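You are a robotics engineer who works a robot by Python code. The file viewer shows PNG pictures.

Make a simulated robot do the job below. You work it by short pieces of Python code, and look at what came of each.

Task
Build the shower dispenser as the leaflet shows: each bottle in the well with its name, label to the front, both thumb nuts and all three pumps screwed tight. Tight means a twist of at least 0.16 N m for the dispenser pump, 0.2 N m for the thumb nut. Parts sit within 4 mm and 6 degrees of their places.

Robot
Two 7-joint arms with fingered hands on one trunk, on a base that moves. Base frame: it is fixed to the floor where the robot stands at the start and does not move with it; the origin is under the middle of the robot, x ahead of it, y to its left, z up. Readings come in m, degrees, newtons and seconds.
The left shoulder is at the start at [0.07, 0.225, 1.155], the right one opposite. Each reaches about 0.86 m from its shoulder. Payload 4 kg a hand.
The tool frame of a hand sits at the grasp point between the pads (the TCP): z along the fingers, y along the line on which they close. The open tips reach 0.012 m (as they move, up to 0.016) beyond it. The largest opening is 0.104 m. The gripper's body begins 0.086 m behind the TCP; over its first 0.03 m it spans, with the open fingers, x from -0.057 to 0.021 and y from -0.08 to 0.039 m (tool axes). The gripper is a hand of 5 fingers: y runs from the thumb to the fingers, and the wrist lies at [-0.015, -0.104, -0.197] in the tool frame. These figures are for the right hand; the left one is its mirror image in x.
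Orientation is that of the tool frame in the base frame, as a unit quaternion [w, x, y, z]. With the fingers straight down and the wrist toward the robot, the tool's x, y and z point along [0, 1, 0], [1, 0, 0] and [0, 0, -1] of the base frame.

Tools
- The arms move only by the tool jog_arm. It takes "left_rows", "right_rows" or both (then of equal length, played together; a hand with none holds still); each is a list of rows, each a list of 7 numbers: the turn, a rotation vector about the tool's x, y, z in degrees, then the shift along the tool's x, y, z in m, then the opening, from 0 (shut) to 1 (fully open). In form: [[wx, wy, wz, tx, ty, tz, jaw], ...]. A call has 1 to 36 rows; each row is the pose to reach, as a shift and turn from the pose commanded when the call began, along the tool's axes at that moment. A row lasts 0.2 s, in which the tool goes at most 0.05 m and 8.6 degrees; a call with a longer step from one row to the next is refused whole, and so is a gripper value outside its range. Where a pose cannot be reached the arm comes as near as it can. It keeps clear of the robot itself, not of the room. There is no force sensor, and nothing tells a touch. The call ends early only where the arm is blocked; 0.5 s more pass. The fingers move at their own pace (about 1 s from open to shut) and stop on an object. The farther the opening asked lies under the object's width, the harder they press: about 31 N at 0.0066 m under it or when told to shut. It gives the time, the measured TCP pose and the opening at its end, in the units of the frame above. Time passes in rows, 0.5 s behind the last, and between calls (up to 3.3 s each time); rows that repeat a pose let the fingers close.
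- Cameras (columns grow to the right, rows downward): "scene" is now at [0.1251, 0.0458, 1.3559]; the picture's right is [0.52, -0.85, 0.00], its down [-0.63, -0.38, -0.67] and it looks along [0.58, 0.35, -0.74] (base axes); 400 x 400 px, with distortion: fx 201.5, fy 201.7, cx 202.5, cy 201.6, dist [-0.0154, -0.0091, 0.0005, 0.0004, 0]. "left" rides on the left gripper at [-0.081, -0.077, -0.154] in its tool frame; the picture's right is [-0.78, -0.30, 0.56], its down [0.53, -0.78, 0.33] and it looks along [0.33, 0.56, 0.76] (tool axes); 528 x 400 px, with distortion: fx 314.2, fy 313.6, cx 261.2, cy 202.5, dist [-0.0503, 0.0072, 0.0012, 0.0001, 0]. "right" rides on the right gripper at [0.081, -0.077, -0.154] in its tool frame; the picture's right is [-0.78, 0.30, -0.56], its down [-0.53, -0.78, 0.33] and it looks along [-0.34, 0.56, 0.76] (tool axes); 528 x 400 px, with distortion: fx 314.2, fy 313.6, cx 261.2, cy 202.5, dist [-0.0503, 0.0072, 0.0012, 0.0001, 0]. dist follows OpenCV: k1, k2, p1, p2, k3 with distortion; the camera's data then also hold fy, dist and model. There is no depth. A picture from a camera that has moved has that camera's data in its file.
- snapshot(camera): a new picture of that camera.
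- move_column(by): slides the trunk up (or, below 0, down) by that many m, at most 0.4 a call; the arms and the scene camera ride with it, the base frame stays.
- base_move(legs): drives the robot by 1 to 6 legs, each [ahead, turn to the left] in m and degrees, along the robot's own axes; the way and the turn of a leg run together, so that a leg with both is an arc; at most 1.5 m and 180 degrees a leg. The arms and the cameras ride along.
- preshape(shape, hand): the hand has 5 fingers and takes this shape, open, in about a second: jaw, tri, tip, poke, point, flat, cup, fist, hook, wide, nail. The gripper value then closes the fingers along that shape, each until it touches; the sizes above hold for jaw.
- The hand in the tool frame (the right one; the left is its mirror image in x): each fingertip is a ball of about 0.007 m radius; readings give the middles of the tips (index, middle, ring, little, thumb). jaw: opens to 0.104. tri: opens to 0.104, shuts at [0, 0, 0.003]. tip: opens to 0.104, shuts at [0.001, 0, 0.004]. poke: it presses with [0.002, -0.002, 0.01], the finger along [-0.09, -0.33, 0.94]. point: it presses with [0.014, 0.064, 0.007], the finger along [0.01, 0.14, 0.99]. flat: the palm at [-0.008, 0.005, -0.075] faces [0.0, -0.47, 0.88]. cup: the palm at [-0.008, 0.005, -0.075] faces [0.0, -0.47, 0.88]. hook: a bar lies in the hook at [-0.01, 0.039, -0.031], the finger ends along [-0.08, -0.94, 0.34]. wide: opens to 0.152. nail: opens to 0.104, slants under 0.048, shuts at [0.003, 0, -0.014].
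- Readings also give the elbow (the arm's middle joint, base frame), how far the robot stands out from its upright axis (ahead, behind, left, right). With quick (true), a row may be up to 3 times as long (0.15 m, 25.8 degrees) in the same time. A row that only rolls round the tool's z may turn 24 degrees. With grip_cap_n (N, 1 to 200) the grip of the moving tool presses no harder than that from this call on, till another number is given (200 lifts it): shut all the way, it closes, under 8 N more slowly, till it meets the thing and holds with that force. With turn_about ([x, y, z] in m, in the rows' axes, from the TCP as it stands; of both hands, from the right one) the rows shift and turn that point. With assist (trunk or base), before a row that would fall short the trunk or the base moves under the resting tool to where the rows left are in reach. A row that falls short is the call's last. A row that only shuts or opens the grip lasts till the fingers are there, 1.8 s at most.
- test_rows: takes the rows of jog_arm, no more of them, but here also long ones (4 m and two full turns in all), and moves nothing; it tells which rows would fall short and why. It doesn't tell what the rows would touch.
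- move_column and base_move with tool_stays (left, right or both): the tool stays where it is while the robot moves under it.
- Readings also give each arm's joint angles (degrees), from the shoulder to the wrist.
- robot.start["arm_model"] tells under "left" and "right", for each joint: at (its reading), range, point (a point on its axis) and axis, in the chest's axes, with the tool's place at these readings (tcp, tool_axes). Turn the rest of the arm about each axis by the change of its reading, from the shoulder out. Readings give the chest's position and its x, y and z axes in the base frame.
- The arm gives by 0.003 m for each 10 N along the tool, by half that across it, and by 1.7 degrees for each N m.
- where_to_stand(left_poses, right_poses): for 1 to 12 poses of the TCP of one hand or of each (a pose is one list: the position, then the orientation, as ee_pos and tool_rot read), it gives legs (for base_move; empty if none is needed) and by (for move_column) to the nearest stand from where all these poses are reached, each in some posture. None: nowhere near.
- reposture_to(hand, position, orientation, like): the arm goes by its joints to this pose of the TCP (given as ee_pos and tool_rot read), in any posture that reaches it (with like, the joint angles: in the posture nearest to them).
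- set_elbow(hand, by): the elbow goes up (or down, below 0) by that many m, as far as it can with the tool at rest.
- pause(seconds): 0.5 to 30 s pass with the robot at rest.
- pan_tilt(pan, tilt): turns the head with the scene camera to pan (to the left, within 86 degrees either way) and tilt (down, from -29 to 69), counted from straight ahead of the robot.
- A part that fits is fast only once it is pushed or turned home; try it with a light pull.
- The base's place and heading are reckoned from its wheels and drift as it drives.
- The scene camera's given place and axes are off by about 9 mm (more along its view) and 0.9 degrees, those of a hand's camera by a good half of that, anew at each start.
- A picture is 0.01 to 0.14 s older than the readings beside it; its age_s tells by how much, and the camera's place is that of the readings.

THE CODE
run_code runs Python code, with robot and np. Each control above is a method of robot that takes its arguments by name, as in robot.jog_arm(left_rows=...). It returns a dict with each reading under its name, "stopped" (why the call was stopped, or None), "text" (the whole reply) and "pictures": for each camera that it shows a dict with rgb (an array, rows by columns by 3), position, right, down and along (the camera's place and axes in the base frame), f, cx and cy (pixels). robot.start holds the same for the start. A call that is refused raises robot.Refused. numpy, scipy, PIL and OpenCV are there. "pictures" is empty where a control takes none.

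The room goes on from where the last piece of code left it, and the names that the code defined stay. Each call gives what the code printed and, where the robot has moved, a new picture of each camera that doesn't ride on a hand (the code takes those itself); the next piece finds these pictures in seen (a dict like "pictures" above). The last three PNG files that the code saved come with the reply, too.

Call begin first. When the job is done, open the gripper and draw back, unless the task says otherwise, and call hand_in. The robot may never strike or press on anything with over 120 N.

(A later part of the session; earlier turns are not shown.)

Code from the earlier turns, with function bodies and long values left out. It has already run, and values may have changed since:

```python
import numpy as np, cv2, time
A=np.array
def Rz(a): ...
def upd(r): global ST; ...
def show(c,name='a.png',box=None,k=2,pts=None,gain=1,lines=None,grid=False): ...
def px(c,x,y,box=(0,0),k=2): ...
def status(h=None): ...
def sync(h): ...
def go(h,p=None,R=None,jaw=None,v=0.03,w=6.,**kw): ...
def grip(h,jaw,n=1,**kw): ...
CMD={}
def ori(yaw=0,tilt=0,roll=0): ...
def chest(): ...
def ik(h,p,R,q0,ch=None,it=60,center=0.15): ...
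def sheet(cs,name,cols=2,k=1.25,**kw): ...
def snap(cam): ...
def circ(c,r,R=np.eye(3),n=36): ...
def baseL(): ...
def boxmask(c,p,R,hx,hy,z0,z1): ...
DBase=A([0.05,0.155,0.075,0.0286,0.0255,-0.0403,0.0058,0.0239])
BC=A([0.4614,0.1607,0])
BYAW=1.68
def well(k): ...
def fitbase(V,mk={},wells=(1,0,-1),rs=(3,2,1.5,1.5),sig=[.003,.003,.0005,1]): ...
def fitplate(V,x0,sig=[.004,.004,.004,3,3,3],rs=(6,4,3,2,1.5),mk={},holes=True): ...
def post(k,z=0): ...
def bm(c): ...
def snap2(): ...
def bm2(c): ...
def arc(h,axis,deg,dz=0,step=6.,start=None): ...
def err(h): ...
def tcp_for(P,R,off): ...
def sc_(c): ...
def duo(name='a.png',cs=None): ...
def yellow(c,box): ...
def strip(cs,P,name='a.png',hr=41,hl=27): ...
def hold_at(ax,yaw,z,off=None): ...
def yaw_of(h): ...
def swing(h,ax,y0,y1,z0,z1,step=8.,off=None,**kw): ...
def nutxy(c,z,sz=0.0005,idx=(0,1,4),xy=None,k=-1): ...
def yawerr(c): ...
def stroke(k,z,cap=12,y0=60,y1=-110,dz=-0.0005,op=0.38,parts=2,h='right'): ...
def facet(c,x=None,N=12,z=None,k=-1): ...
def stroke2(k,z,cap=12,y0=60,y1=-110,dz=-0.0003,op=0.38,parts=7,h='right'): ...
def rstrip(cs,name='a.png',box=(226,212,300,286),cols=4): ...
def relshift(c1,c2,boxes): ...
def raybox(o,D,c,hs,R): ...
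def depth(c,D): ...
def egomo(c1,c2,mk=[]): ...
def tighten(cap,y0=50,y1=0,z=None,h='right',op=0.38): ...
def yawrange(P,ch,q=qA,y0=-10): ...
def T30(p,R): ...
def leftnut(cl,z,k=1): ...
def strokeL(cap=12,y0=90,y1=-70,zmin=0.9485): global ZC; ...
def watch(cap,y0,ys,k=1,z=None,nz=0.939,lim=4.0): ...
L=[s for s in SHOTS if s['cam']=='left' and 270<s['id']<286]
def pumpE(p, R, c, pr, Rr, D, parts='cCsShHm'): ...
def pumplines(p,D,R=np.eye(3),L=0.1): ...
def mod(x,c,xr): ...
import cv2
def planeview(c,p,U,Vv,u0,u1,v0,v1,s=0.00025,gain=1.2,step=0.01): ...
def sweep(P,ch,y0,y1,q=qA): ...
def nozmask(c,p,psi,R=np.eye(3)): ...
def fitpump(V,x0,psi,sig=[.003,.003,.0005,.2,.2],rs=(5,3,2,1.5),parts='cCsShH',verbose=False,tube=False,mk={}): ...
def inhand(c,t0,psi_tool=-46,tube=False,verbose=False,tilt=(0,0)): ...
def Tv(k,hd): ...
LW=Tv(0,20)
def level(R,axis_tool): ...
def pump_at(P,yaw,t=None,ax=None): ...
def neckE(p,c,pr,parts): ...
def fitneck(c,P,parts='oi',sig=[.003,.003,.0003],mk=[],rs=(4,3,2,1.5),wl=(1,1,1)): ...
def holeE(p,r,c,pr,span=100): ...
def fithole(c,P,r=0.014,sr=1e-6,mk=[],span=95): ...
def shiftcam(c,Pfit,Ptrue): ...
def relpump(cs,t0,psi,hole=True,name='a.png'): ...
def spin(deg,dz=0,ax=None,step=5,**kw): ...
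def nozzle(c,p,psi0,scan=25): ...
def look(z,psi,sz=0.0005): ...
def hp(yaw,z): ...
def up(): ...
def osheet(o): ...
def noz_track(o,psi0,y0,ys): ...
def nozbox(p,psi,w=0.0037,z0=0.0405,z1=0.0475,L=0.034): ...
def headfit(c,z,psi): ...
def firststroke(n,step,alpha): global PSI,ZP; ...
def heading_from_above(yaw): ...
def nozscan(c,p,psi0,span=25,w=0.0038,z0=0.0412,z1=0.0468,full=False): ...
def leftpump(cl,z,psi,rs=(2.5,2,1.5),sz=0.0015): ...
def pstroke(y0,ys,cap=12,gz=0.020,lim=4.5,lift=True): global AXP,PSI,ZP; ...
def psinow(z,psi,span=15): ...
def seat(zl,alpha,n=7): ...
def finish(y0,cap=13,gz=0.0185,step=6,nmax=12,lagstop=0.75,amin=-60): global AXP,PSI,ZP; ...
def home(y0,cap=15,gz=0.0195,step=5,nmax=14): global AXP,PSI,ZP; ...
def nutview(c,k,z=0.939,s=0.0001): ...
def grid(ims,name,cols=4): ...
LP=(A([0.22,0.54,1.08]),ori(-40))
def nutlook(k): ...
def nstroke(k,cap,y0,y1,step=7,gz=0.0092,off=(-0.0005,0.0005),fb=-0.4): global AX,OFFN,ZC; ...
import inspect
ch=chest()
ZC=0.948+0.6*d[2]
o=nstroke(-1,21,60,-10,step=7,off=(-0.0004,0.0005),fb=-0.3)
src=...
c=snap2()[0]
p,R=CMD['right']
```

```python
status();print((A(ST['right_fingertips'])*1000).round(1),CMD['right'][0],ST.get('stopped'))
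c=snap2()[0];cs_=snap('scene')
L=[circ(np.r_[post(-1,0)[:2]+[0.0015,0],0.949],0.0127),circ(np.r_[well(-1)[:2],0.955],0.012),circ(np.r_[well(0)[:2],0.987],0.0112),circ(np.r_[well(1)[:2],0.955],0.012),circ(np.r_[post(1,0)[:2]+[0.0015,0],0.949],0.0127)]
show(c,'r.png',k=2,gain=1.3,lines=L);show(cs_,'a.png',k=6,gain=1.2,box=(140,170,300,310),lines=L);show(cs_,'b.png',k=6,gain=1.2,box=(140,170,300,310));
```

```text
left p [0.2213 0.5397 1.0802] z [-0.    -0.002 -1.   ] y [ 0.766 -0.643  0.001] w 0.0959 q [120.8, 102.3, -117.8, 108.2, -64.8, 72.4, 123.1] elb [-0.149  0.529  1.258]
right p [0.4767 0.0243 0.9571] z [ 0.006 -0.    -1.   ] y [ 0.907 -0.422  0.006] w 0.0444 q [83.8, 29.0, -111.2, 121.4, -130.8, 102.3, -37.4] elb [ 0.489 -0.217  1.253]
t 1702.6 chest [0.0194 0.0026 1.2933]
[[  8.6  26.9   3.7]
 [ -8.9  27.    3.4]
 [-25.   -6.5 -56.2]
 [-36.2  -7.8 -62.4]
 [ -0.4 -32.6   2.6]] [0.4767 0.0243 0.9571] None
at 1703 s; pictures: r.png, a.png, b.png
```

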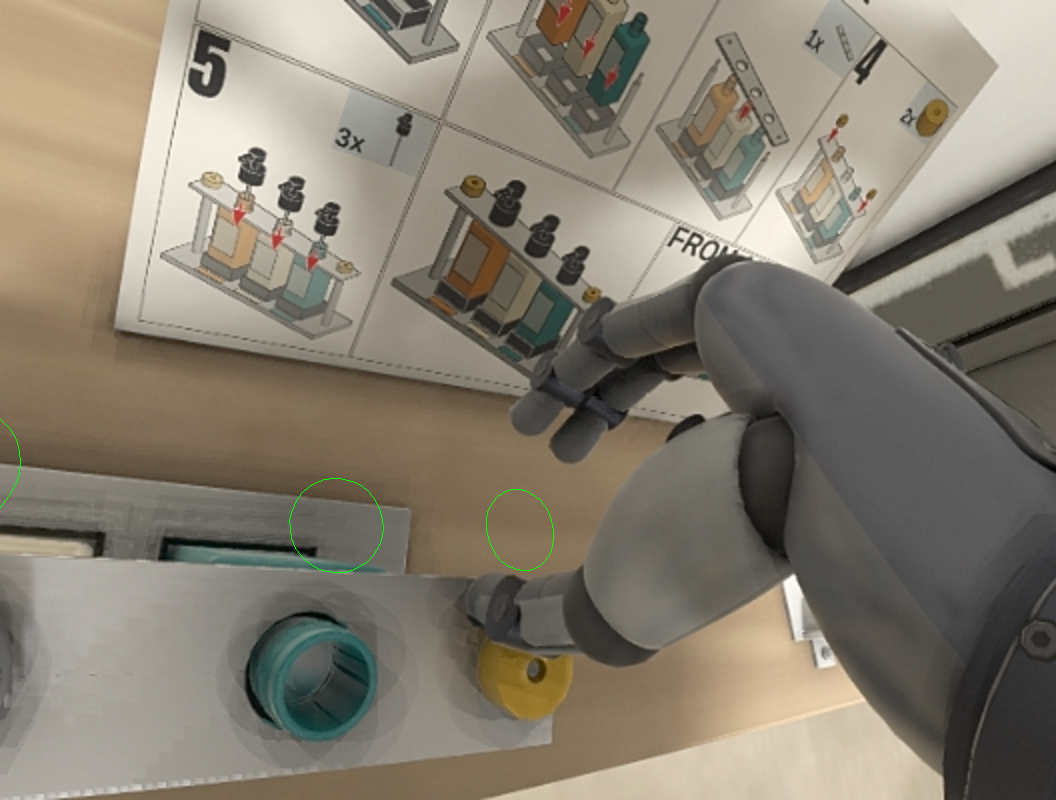

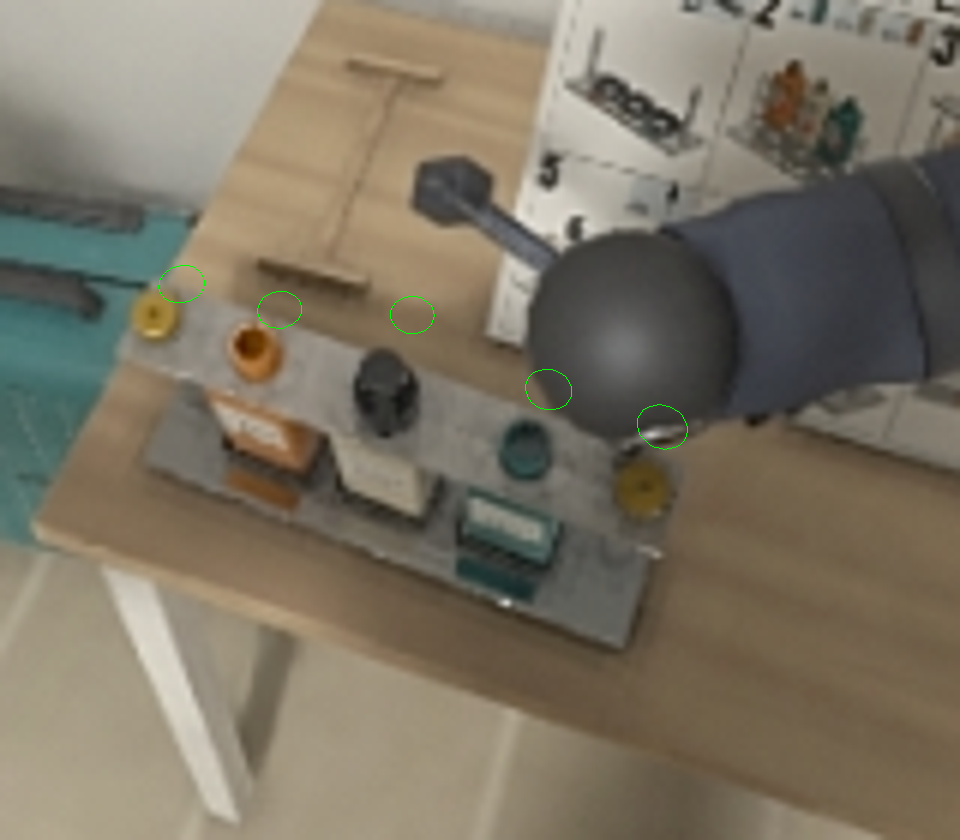

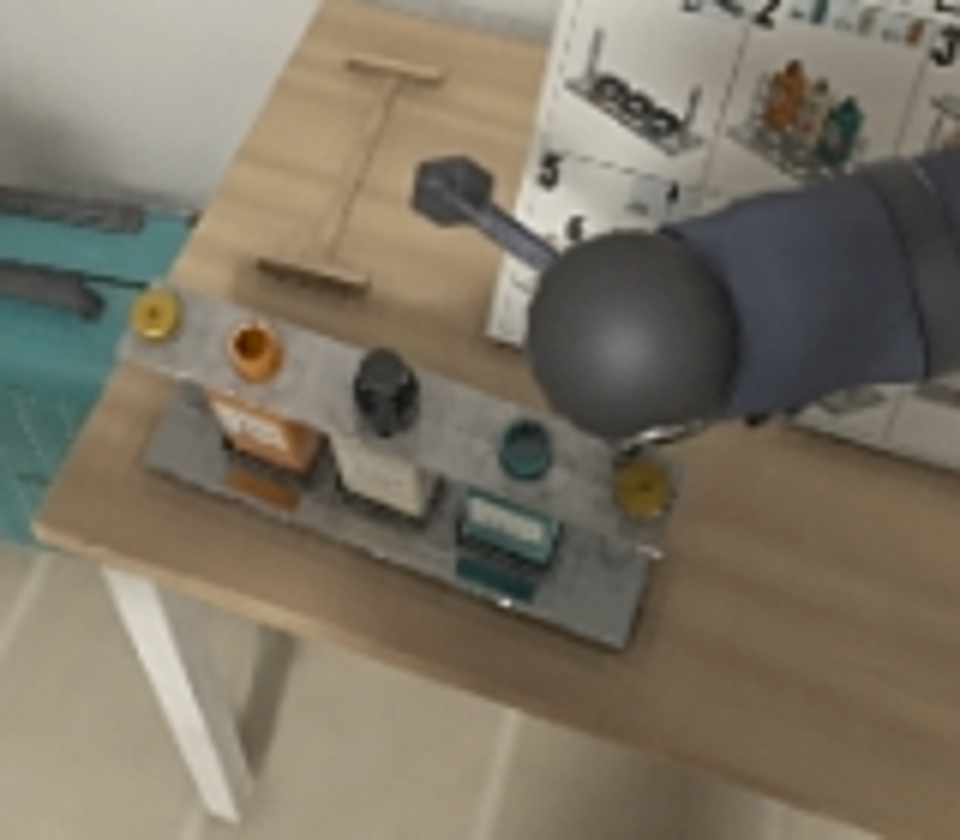

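```python
def rayz(c,u,v,z):
    o_,d_=px(c,u,v,k=2)[:2] if False else (None,None)
    K=A([[c['f'],0,c['cx']],[0,c.get('fy',c['f']),c['cy']],[0,0,1]]);n=cv2.undistortPoints(A([[[u,v]]],float),K,A(c['dist'],float))[0,0]
    d_=n[0]*c['right']+n[1]*c['down']+c['along'];return c['position']+d_*(z-c['position'][2])/d_[2]
print(rayz(c,535/2,668/2,0.958),rayz(c,318/2,686/2,0.9635))
p0,R0=CMD['right'];p0=p0.copy()
arc=lambda th:A([0.0677*np.cos(np.radians(th))-0.1485*np.sin(np.radians(th)),0,0.0677*np.sin(np.radians(th))+0.1485*np.cos(np.radians(th))])
o=[c]
for th in (12,10.5,9):
    go('right',p0+arc(th)-arc(13.5),R0,v=0.001,tol=0.012)
    c=snap2()[0];o.append(c);print(th,err('right')[0].round(1),(A(ST['right_fingertips'])[4]*1000).round(1))
sheet(o,'s.png',k=1.6,box=(0,190,330,400),gain=1.3)
```

```text
[0.4262 0.0299 0.958 ] [0.426  0.0914 0.9635]
12 [-0.7  1.6 -0.1] [  1.7 -25.6   2.1]
10.5 [0.1 1.  0.3] [  0.6 -26.9   3.3]
9 [-2.6  0.1  1.6] [ -5.8 -29.1   2.7]
at 1707 s; pictures: scene, s.png
```

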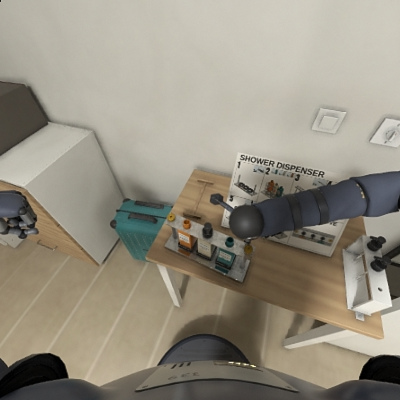

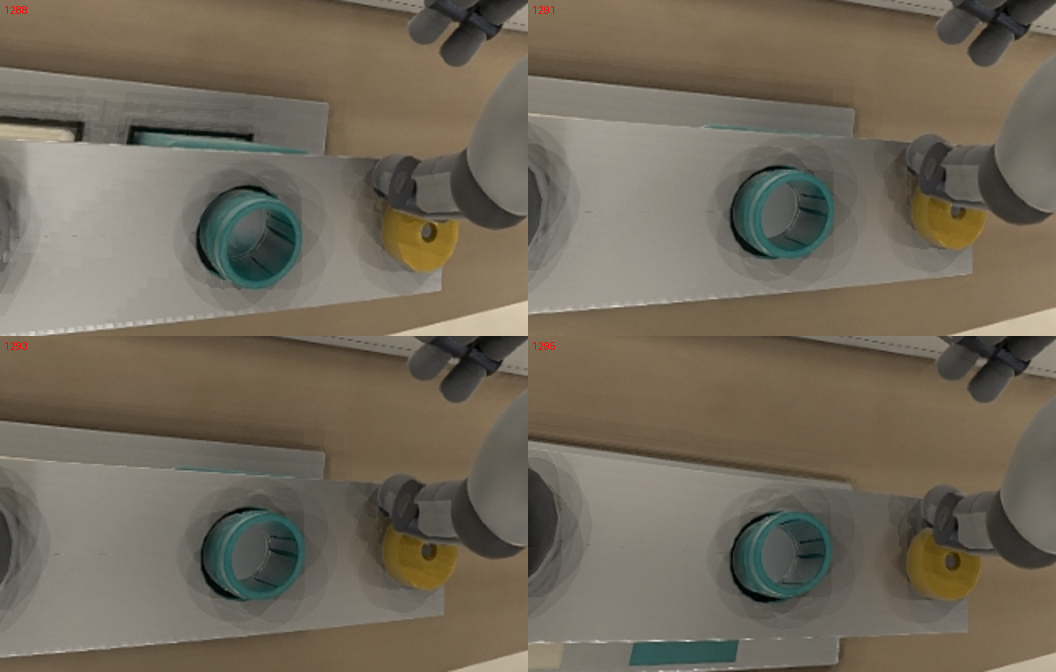

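```python
status();cs_=snap('scene');c=snap2()[0]
print(rayz(c,(952-528)/1.6,(562-336)/1.6+190,0.9495))
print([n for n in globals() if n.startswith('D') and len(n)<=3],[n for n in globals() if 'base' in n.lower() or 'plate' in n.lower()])
show(c,'r.png',k=2,gain=1.3,lines=L);show(cs_,'a.png',k=6,gain=1.2,box=(140,170,300,310),lines=L);
```

```text
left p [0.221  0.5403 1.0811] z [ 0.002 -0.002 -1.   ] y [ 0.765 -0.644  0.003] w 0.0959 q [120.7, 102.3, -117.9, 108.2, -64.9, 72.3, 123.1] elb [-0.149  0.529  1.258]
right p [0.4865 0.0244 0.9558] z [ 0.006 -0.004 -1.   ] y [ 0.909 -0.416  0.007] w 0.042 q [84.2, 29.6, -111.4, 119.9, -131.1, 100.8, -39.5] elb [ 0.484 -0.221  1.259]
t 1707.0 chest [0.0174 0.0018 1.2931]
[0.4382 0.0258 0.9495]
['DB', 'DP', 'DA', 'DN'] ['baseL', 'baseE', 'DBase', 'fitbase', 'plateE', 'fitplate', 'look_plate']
at 1707 s; pictures: r.png, a.png
```

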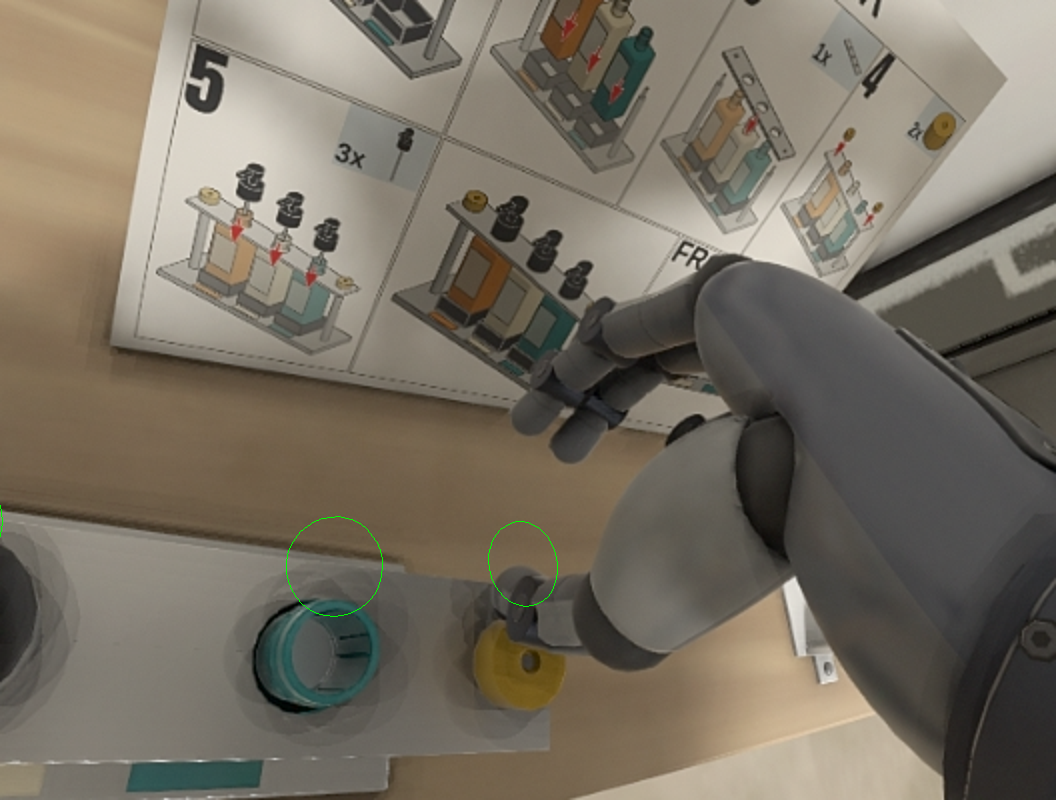

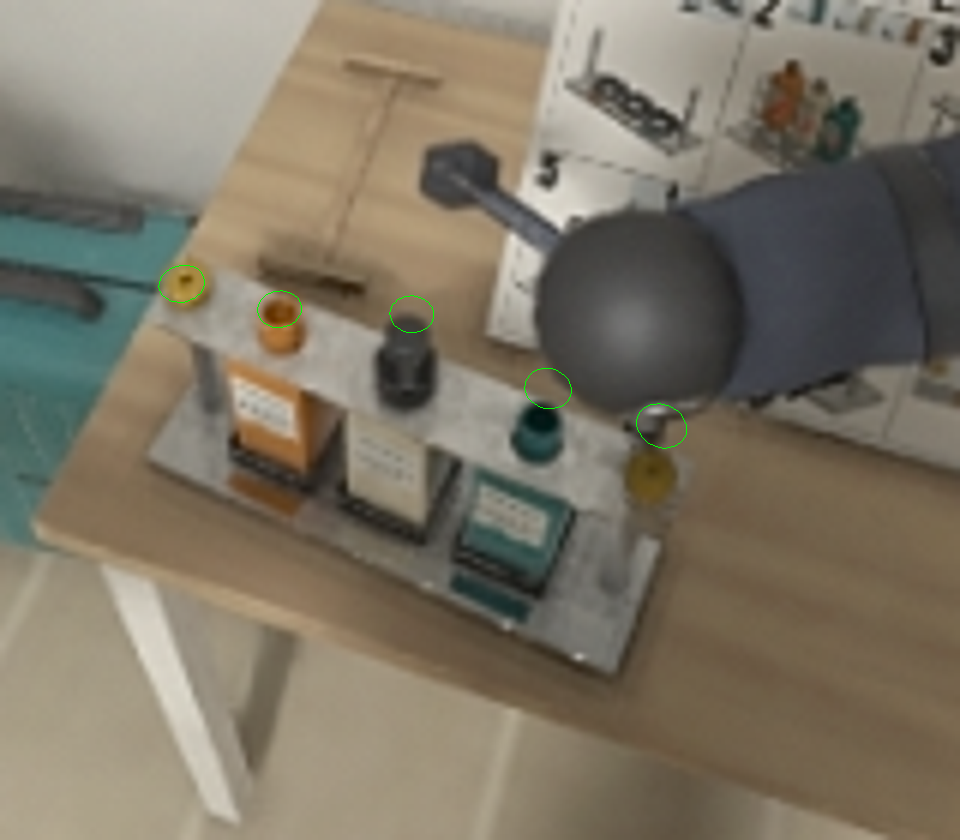

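```python
p,R=CMD['right']
go('right',p+A([0.005,0.001,0.004]),R,v=0.002,tol=0.012);print(err('right')[0].round(1),(A(ST['right_fingertips'])[4]*1000).round(1))
go('right',p+A([0.008,0.001,0.02]),R,v=0.003,tol=0.012);print(err('right')[0].round(1),(A(ST['right_fingertips'])[4]*1000).round(1))
c=snap2()[0];cs_=snap('scene');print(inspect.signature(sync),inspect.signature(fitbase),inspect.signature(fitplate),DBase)
show(c,'r.png',k=2,gain=1.3,lines=L);show(cs_,'a.png',k=6,gain=1.2,box=(140,170,300,310),lines=L);
```

```text
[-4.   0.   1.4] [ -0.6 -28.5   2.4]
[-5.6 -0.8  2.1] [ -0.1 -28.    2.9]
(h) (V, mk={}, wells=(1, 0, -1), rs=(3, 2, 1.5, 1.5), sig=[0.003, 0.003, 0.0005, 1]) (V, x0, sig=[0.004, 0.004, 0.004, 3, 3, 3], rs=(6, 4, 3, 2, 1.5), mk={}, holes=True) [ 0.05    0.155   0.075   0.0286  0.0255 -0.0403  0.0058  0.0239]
at 1710 s; pictures: scene, r.png, a.png
```

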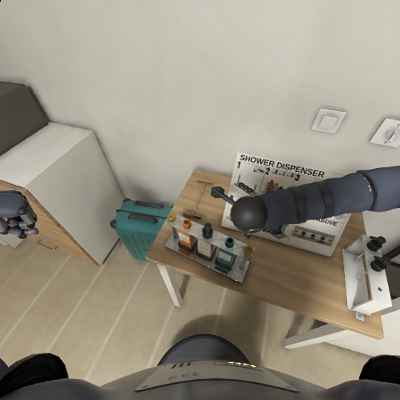

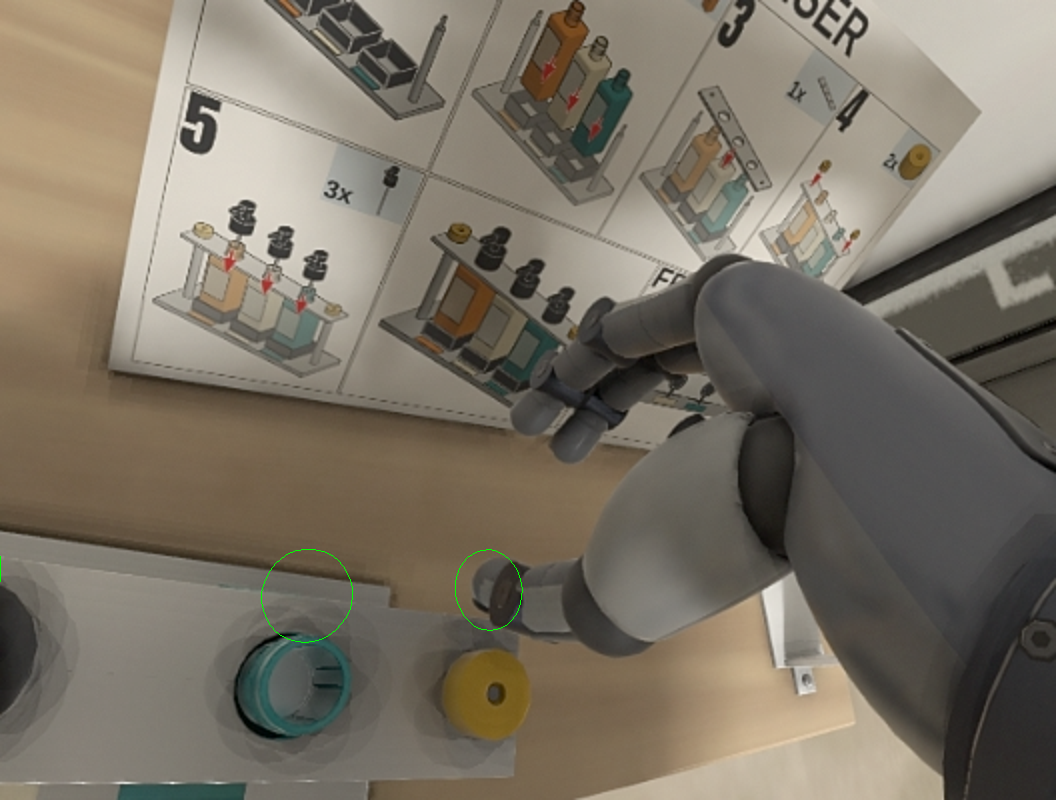

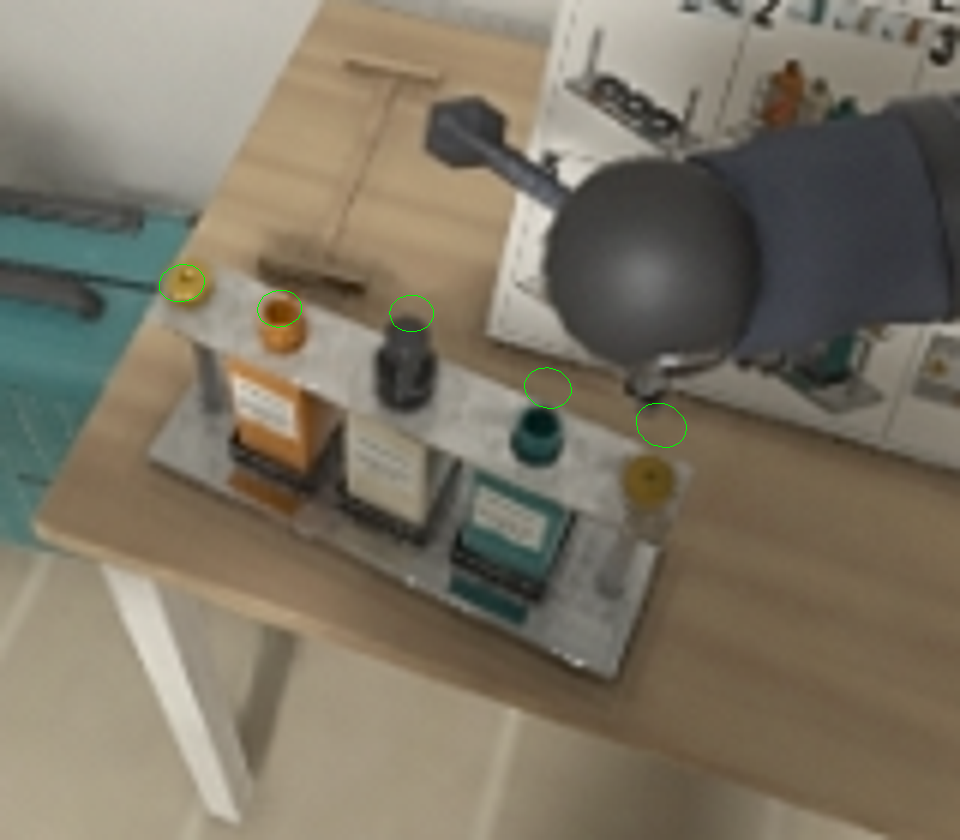

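```python
sync('right');p,R=CMD['right']
go('right',A([0.47,0.02,1.05]),R,v=0.02)
go('right',A([0.45,0.03,1.05]),ori(55),v=0.02)
c1=snap2()[0];print(err('right'))
go('right',A([0.46,0.20,1.06]),ori(62),v=0.03)
c2=snap2()[0];print(err('right'))
show(c1,'r.png',k=2,gain=1.2,lines=L);show(c2,'a.png',k=2,gain=1.2,lines=L);print(BC,BYAW)
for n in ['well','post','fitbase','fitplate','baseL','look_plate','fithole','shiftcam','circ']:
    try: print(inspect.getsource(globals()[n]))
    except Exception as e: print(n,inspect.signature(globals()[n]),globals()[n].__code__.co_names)
```

```text
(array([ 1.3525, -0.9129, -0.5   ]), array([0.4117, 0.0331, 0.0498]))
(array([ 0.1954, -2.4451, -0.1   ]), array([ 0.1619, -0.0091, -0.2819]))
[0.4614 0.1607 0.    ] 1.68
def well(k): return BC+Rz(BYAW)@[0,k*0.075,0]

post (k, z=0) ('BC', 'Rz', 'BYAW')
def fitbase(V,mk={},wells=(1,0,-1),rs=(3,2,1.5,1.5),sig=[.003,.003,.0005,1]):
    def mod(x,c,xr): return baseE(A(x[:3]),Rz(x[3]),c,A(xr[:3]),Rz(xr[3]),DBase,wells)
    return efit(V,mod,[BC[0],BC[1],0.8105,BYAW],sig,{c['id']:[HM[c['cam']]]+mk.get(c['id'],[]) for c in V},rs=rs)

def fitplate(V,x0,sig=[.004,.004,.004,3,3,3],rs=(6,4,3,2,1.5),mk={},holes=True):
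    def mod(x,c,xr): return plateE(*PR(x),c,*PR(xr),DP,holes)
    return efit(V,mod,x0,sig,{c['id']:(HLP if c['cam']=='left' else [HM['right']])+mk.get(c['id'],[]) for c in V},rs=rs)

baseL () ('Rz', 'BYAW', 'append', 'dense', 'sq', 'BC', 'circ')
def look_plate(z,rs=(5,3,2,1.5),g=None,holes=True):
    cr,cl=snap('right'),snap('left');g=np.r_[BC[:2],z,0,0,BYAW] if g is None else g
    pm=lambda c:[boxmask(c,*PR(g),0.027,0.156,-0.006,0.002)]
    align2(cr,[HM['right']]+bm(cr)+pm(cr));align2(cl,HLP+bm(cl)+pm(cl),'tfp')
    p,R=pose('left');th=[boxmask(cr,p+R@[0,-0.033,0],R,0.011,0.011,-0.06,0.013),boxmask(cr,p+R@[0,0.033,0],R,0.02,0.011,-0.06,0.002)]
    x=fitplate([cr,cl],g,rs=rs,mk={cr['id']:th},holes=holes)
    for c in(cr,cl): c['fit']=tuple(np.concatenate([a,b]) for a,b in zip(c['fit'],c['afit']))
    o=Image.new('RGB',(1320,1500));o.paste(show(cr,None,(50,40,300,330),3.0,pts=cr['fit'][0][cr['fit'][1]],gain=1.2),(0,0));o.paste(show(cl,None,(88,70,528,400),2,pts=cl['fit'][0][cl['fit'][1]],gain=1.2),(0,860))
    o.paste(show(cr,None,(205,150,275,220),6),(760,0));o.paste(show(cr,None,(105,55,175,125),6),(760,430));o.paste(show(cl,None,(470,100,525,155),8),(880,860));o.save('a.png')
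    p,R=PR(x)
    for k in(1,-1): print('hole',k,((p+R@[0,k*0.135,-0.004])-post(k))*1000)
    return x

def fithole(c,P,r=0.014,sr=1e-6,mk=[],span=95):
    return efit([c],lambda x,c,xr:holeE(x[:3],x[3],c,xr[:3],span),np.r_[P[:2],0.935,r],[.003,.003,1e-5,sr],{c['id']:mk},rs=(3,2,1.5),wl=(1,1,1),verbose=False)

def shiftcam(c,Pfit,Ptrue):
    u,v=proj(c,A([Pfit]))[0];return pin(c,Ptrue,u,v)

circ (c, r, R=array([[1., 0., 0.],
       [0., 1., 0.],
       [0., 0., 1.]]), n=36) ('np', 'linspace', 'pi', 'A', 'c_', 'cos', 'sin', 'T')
at 1716 s; pictures: scene, r.png, a.png
```

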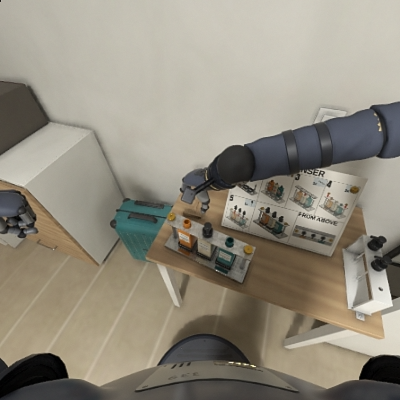

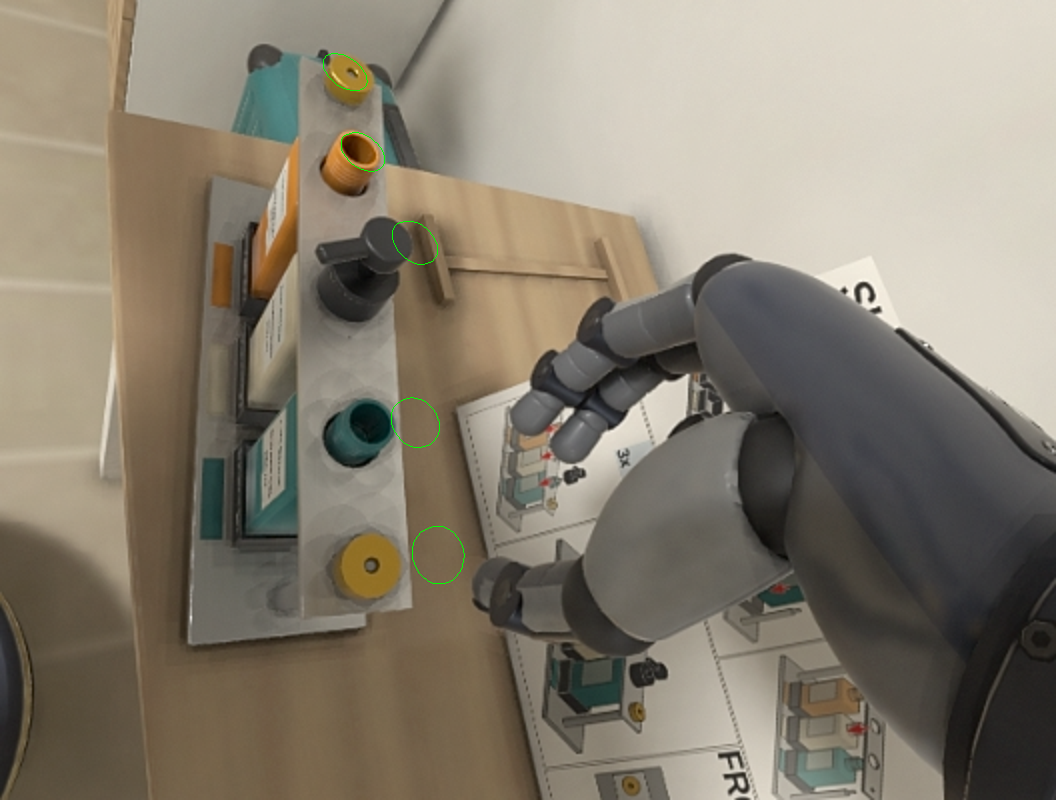

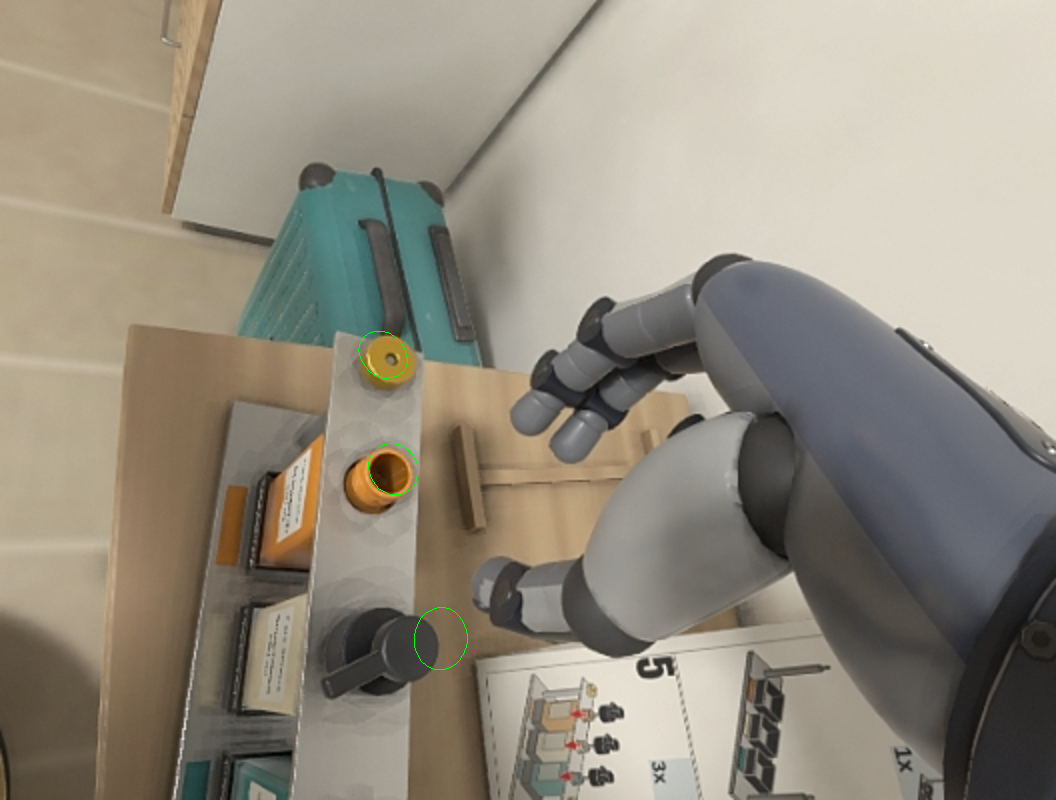

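```python
BC0,BYAW0=BC.copy(),BYAW
a=rayz(c2,391/2,358/2,0.9492);b=rayz(c1,372/2,566/2,0.9492);a1=rayz(c1,351/2,73/2,0.9492);print(a,a1,b,np.linalg.norm(a-b))
BC=np.r_[(a+b)[:2]/2,0];BYAW=float(np.degrees(np.arctan2(-(a-b)[0],(a-b)[1])));print(BC,BYAW)
bmk=lambda c:[boxmask(c,np.r_[BC[:2],0.935],Rz(BYAW),0.027,0.156,-0.006,0.002)]+bm(c)
try:
    x=fitbase([c1,c2],mk={c['id']:bmk(c) for c in(c1,c2)});print(x)
except Exception as e: print('E',e)
for cc,k,g in((c1,-1,b),(c2,1,a)): print(k,nutxy(cc,0.9385,0.0005,xy=g,k=k))
for cc,k in((c1,-1),(c2,1)):
    print(k,fitneck(cc,np.r_[well(k)[:2],0.9548],parts='oi'),fithole(cc,well(k)),well(k))
for cc in (c1,c2):
    x=fitpump([cc],np.r_[well(0)[:2],0.9375,0,0],200,sig=[.003,.003,.0005,.3,.3]);print(x,nozscan(cc,x[:3],200,15))
L=[circ(post(-1,0.949),0.0127),circ(np.r_[well(-1)[:2],0.955],0.012),circ(np.r_[well(0)[:2],0.987],0.0112),circ(np.r_[well(1)[:2],0.955],0.012),circ(post(1,0.949),0.0127)]+baseL()
show(c1,'r.png',k=2,gain=1.2,lines=L);show(c2,'a.png',k=2,gain=1.2,lines=L);
```

```text
[0.4632 0.2937 0.9492] [0.4627 0.2955 0.9492] [0.4357 0.025  0.9492] 0.2700978084865203
[0.4495 0.1594 0.    ] -5.828704391340885
fit [ 0.4487  0.1587  0.811  -5.9655] 
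 sd [0.0001 0.0002 0.0004 0.0753] med 0.21046879430567556 n [36, 29]
[ 0.4487  0.1587  0.811  -5.9655]
-1 [ 0.4358  0.0259  0.9383  0.0004 -0.0068]
1 [ 0.4634  0.2939  0.9384  0.0034 -0.0017]
-1 [0.4416 0.086  0.9547] [0.4408 0.0851 0.935  0.014 ] [0.4418 0.0848 0.    ]
1 [0.4569 0.2336 0.9547] [0.4564 0.2327 0.935  0.014 ] [0.4571 0.234  0.    ]
[ 0.4485  0.1602  0.9377 -0.1143 -0.1126] 196.5
[ 0.4489  0.1584  0.9378  0.0178 -0.0164] 199.5
at 1716 s; pictures: r.png, a.png
```

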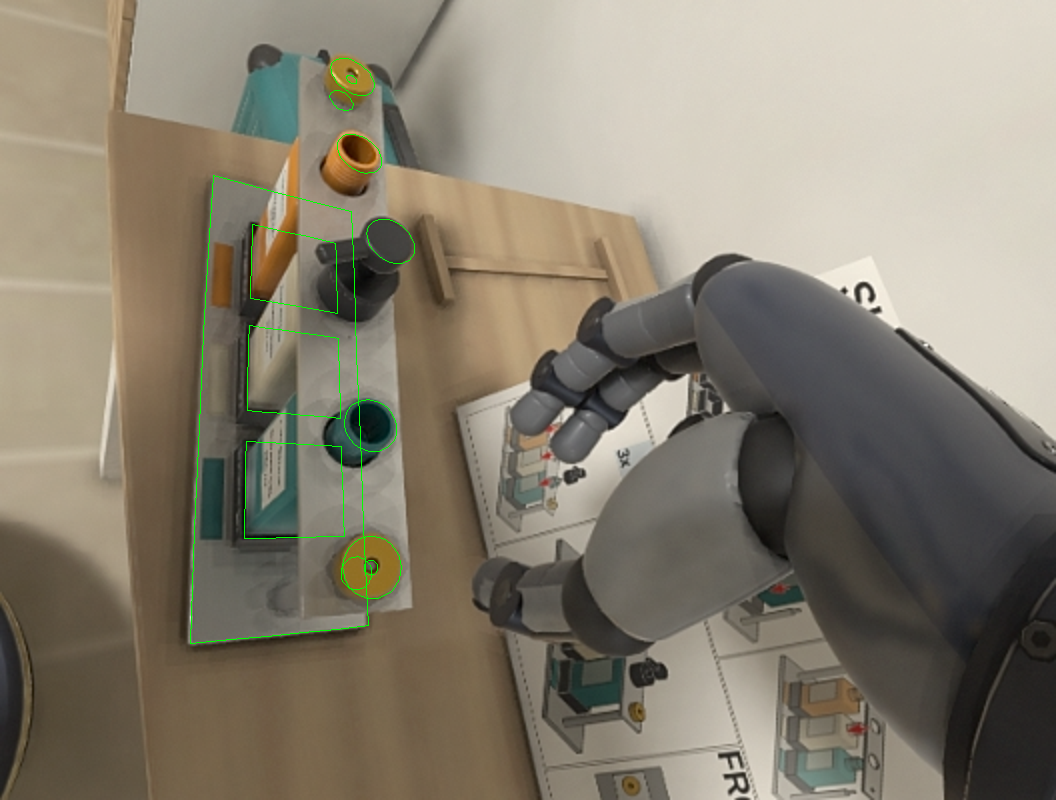

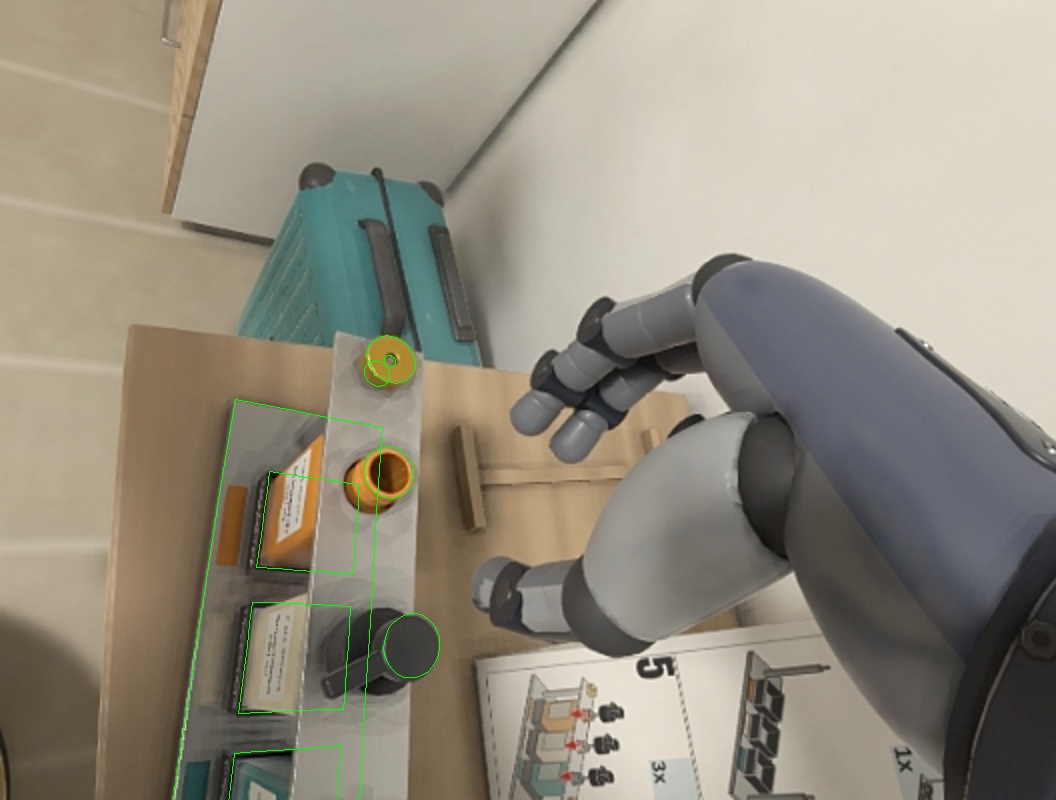

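```python
BC=A([0.449,0.159,0.]);BYAW=-5.9
NXY={1:[0.4634,0.2939],-1:[0.4358,0.0259]}
AX=A([0.4395,0.0255,0.]);OFFN=A([-0.0005,0.0005,0])
go('right',*hold_at(AX,52.4,1.05),v=0.04)
go('right',*hold_at(AX,52.4,0.972),v=0.012)
c,x,t_=nutlook(-1);print(x,(t_*1000).round(1),facet(c,x))
d=c['poses']['right'][1]@(t_-OFFN-[0,0,0.0332]);AX[:2]+=0.8*d[:2]
go('right',*hold_at(AX,52.4,0.950),v=0.006)
c,x,t_=nutlook(-1);print(x,(t_*1000).round(1),facet(c,x))
show(c,'r.png',k=6,box=(190,180,350,330),gain=1.3)
go('right',*hold_at(AX,52.4,1.05),v=0.012)
```

```text
[ 0.4362  0.0257  0.9385 -0.0024 -0.002 ] [ 1.  -2.1 33. ] ({10: (np.float64(0.066), np.float64(28.4)), 12: (np.float64(0.017), np.float64(24.5)), 14: (np.float64(0.066), np.float64(22.4)), 16: (np.float64(0.023), np.float64(20.1))}, np.float64(52.4))
[ 0.4362  0.0262  0.9387  0.001  -0.0086] [ 0.3 -0.1 10.4] ({10: (np.float64(0.019), np.float64(6.6)), 12: (np.float64(0.056), np.float64(9.3)), 14: (np.float64(0.074), np.float64(20.7)), 16: (np.float64(0.06), np.float64(19.0))}, np.float64(52.4))
at 1723 s; pictures: scene, r.png
```

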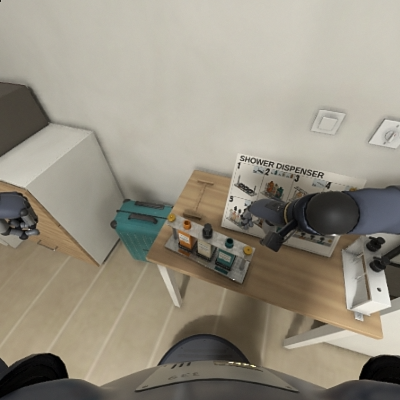

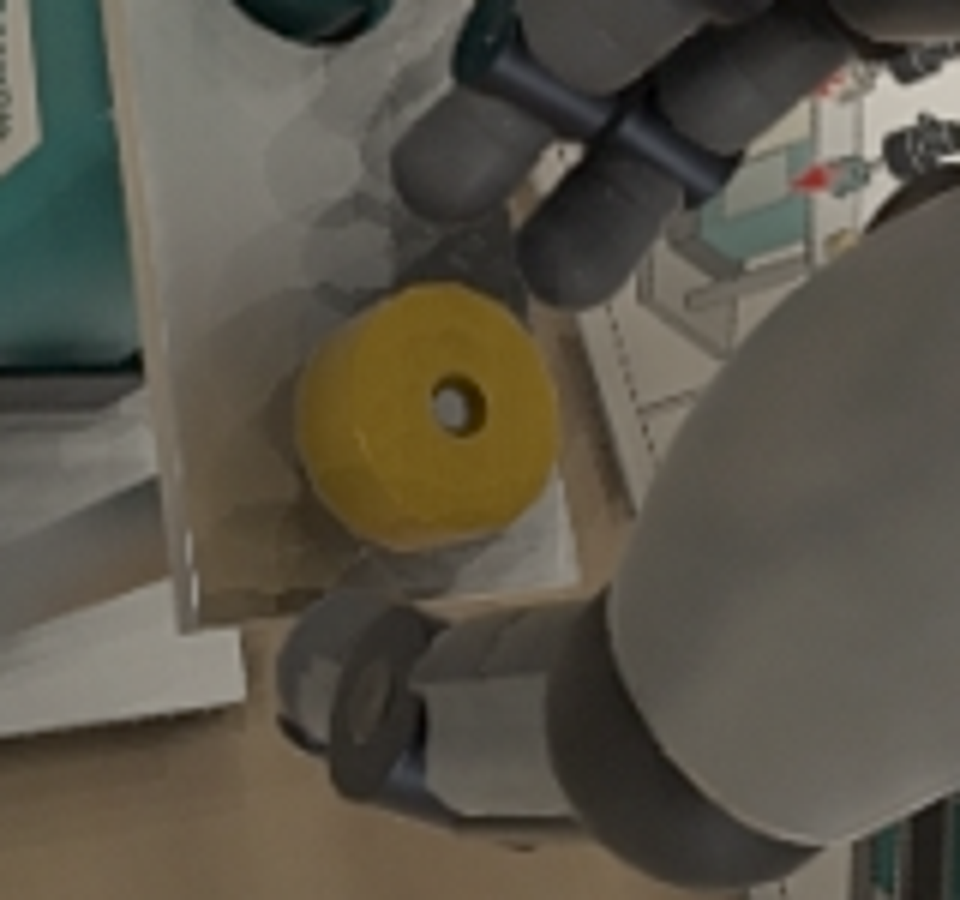

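```python
def ncheck(k,cap,y0,ys,off=(-0.0004,0.0005),gz=0.0088):
    global AX,OFFN,ZC
    O0=A([off[0],off[1],0]);OFFN=O0.copy();go('right',*hold_at(AX,y0,ZC+0.012),v=0.015);go('right',*hold_at(AX,y0,ZC),v=0.005)
    for i in range(3):
        c,x,t=nutlook(k);d=c['poses']['right'][1]@(t-OFFN-[0,0,gz])
        if np.linalg.norm(d[:2])<0.0007 and abs(d[2])<0.001: break
        AX[:2]+=0.7*d[:2];ZC+=0.6*d[2];go('right',*hold_at(AX,y0,ZC),v=0.004)
    c,x,t=nutlook(k);ph0=facet(c,x)[0][14];e0=err('right');out=[c]
    print('open',(t*1000).round(1),'ph',ph0[1],'yawerr',e0[1][2].round(2),'AX',AX[:2],round(ZC,4))
    grip('right',0.0,grip_cap_n=cap);prev=y0
    for y in ys:
        swing('right',AX,prev,y,ZC,ZC,step=3.5,tol=0.013);prev=y
        c,x,t=nutlook(k);out.append(c);T=A(ST['right_fingertips']);e=err('right');f=facet(c,x)[0][14]
        print(f'  {y:.0f} ph {f[1]} ({f[0]}) t {(t*1000).round(1)} derr {(e[0]-e0[0]).round(1)} yawerr {e[1][2]:.2f}',(T[[0,1,4],:2]*1000).round(1).tolist())
        if T[4,1]>-0.012: print('THUMB SLIPPED');return out
        if abs(t[0])>0.003 or abs(t[1])>0.003 or abs(T[4,0])>0.0045: break
        OFFN[0]=np.clip(O0[0]-0.3*(t[0]-O0[0]),-0.0015,0.0015)
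    ca=snap2()[0];grip('right',0.38);c,x,t=nutlook(k);out.append(c)
    print('  open ph',facet(c,x)[0][14][1],'springback',egomo(ca,c)[0],'yawerr',err('right')[1][2].round(2))
    OFFN=O0.copy();swing('right',AX,prev,y0,ZC,ZC);c,x,t=nutlook(k);out.append(c);print('  back at',y0,'ph',facet(c,x)[0][14][1],'was',ph0[1],x[:3])
    return out
ZC=0.948
o=ncheck(-1,19,52.4,[44,36,30,24,18,12])
sheet([o[0],o[len(o)//2],o[-3],o[-1]],'s.png',k=3,box=(190,180,350,330),gain=1.3)
```

```text
open [-0.4  0.4  8.9] ph 20.6 yawerr 0.04 AX [0.4373 0.0246] 0.948
  44 ph 22.5 (0.082) t [-1.1  0.7  8.9] derr [-0.9 -0.7 -0.9] yawerr -0.04 [[9.9, 13.9], [-8.6, 13.6], [-3.2, -16.9]]
  36 ph 22.0 (0.113) t [-0.8  0.2  8.3] derr [-1.1 -0.6 -0.8] yawerr 0.40 [[9.9, 12.8], [-9.1, 13.8], [-4.4, -16.3]]
  30 ph 23.2 (0.133) t [ 0.8 -0.1  8.1] derr [ 1.1 -2.  -0.2] yawerr 0.30 [[10.0, 14.5], [-9.8, 11.1], [-2.5, -16.6]]
  24 ph 23.0 (0.111) t [0.8 0.4 8.7] derr [ 1.  -2.3 -0.1] yawerr 0.45 [[8.5, 15.4], [-9.8, 11.1], [-3.3, -17.1]]
  18 ph 22.4 (0.072) t [-1.2  0.3  9.2] derr [ 0.3 -0.9 -1.5] yawerr 0.38 [[8.2, 14.4], [-9.9, 12.6], [5.0, -17.7]]
  open ph 22.5 springback [ 0.524  0.352  0.235 -0.054 -0.03  -0.469] yawerr -0.08
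  back at 52.4 ph 19.5 was 20.6 [0.4359 0.0256 0.9384]
at 1735 s; pictures: scene, s.png
```

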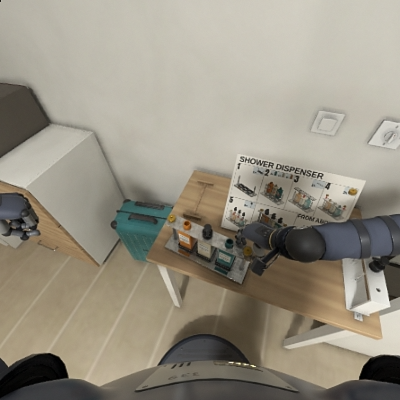

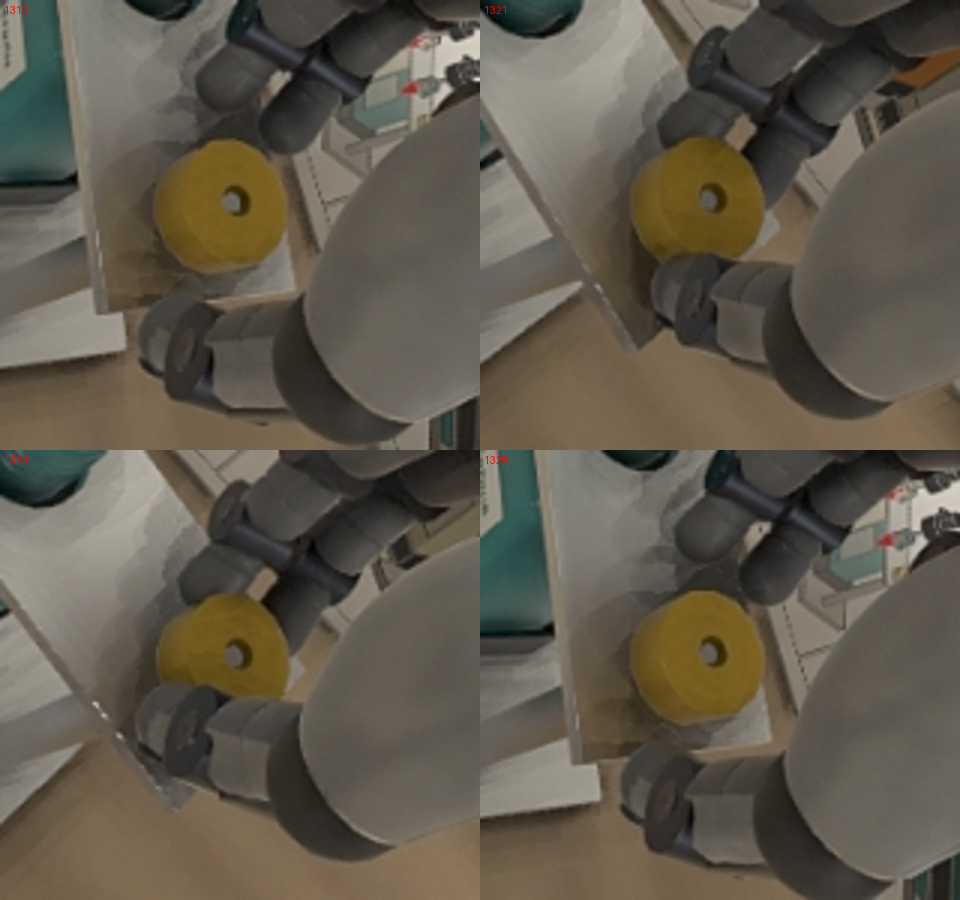

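```python
grip('right',0.38,grip_cap_n=12)
go('right',*hold_at(AX,52.4,0.97),v=0.008)
go('right',A([0.44,0.0,1.07]),ori(30),v=0.02)
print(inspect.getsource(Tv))
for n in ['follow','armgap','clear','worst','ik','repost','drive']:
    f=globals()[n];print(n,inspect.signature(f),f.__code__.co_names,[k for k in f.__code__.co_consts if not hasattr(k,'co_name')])
ch=chest();qv=A([44,61,-32,101,99,-82,-53.])
for p,R in [LP]+LW:
    q,e,m,el=ik('left',p,R,qv,ch);print(q.round(0),round(e,4),round(m,1),el);qv=q
print([ (p.round(3)) for p,R in Tv(0,20)])
```

```text
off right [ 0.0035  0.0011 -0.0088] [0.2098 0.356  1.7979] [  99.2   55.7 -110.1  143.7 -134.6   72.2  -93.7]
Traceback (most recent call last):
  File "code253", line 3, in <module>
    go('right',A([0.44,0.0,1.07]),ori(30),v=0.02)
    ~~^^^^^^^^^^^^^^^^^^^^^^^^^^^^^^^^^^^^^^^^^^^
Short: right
at 1739 s; pictures: scene
```

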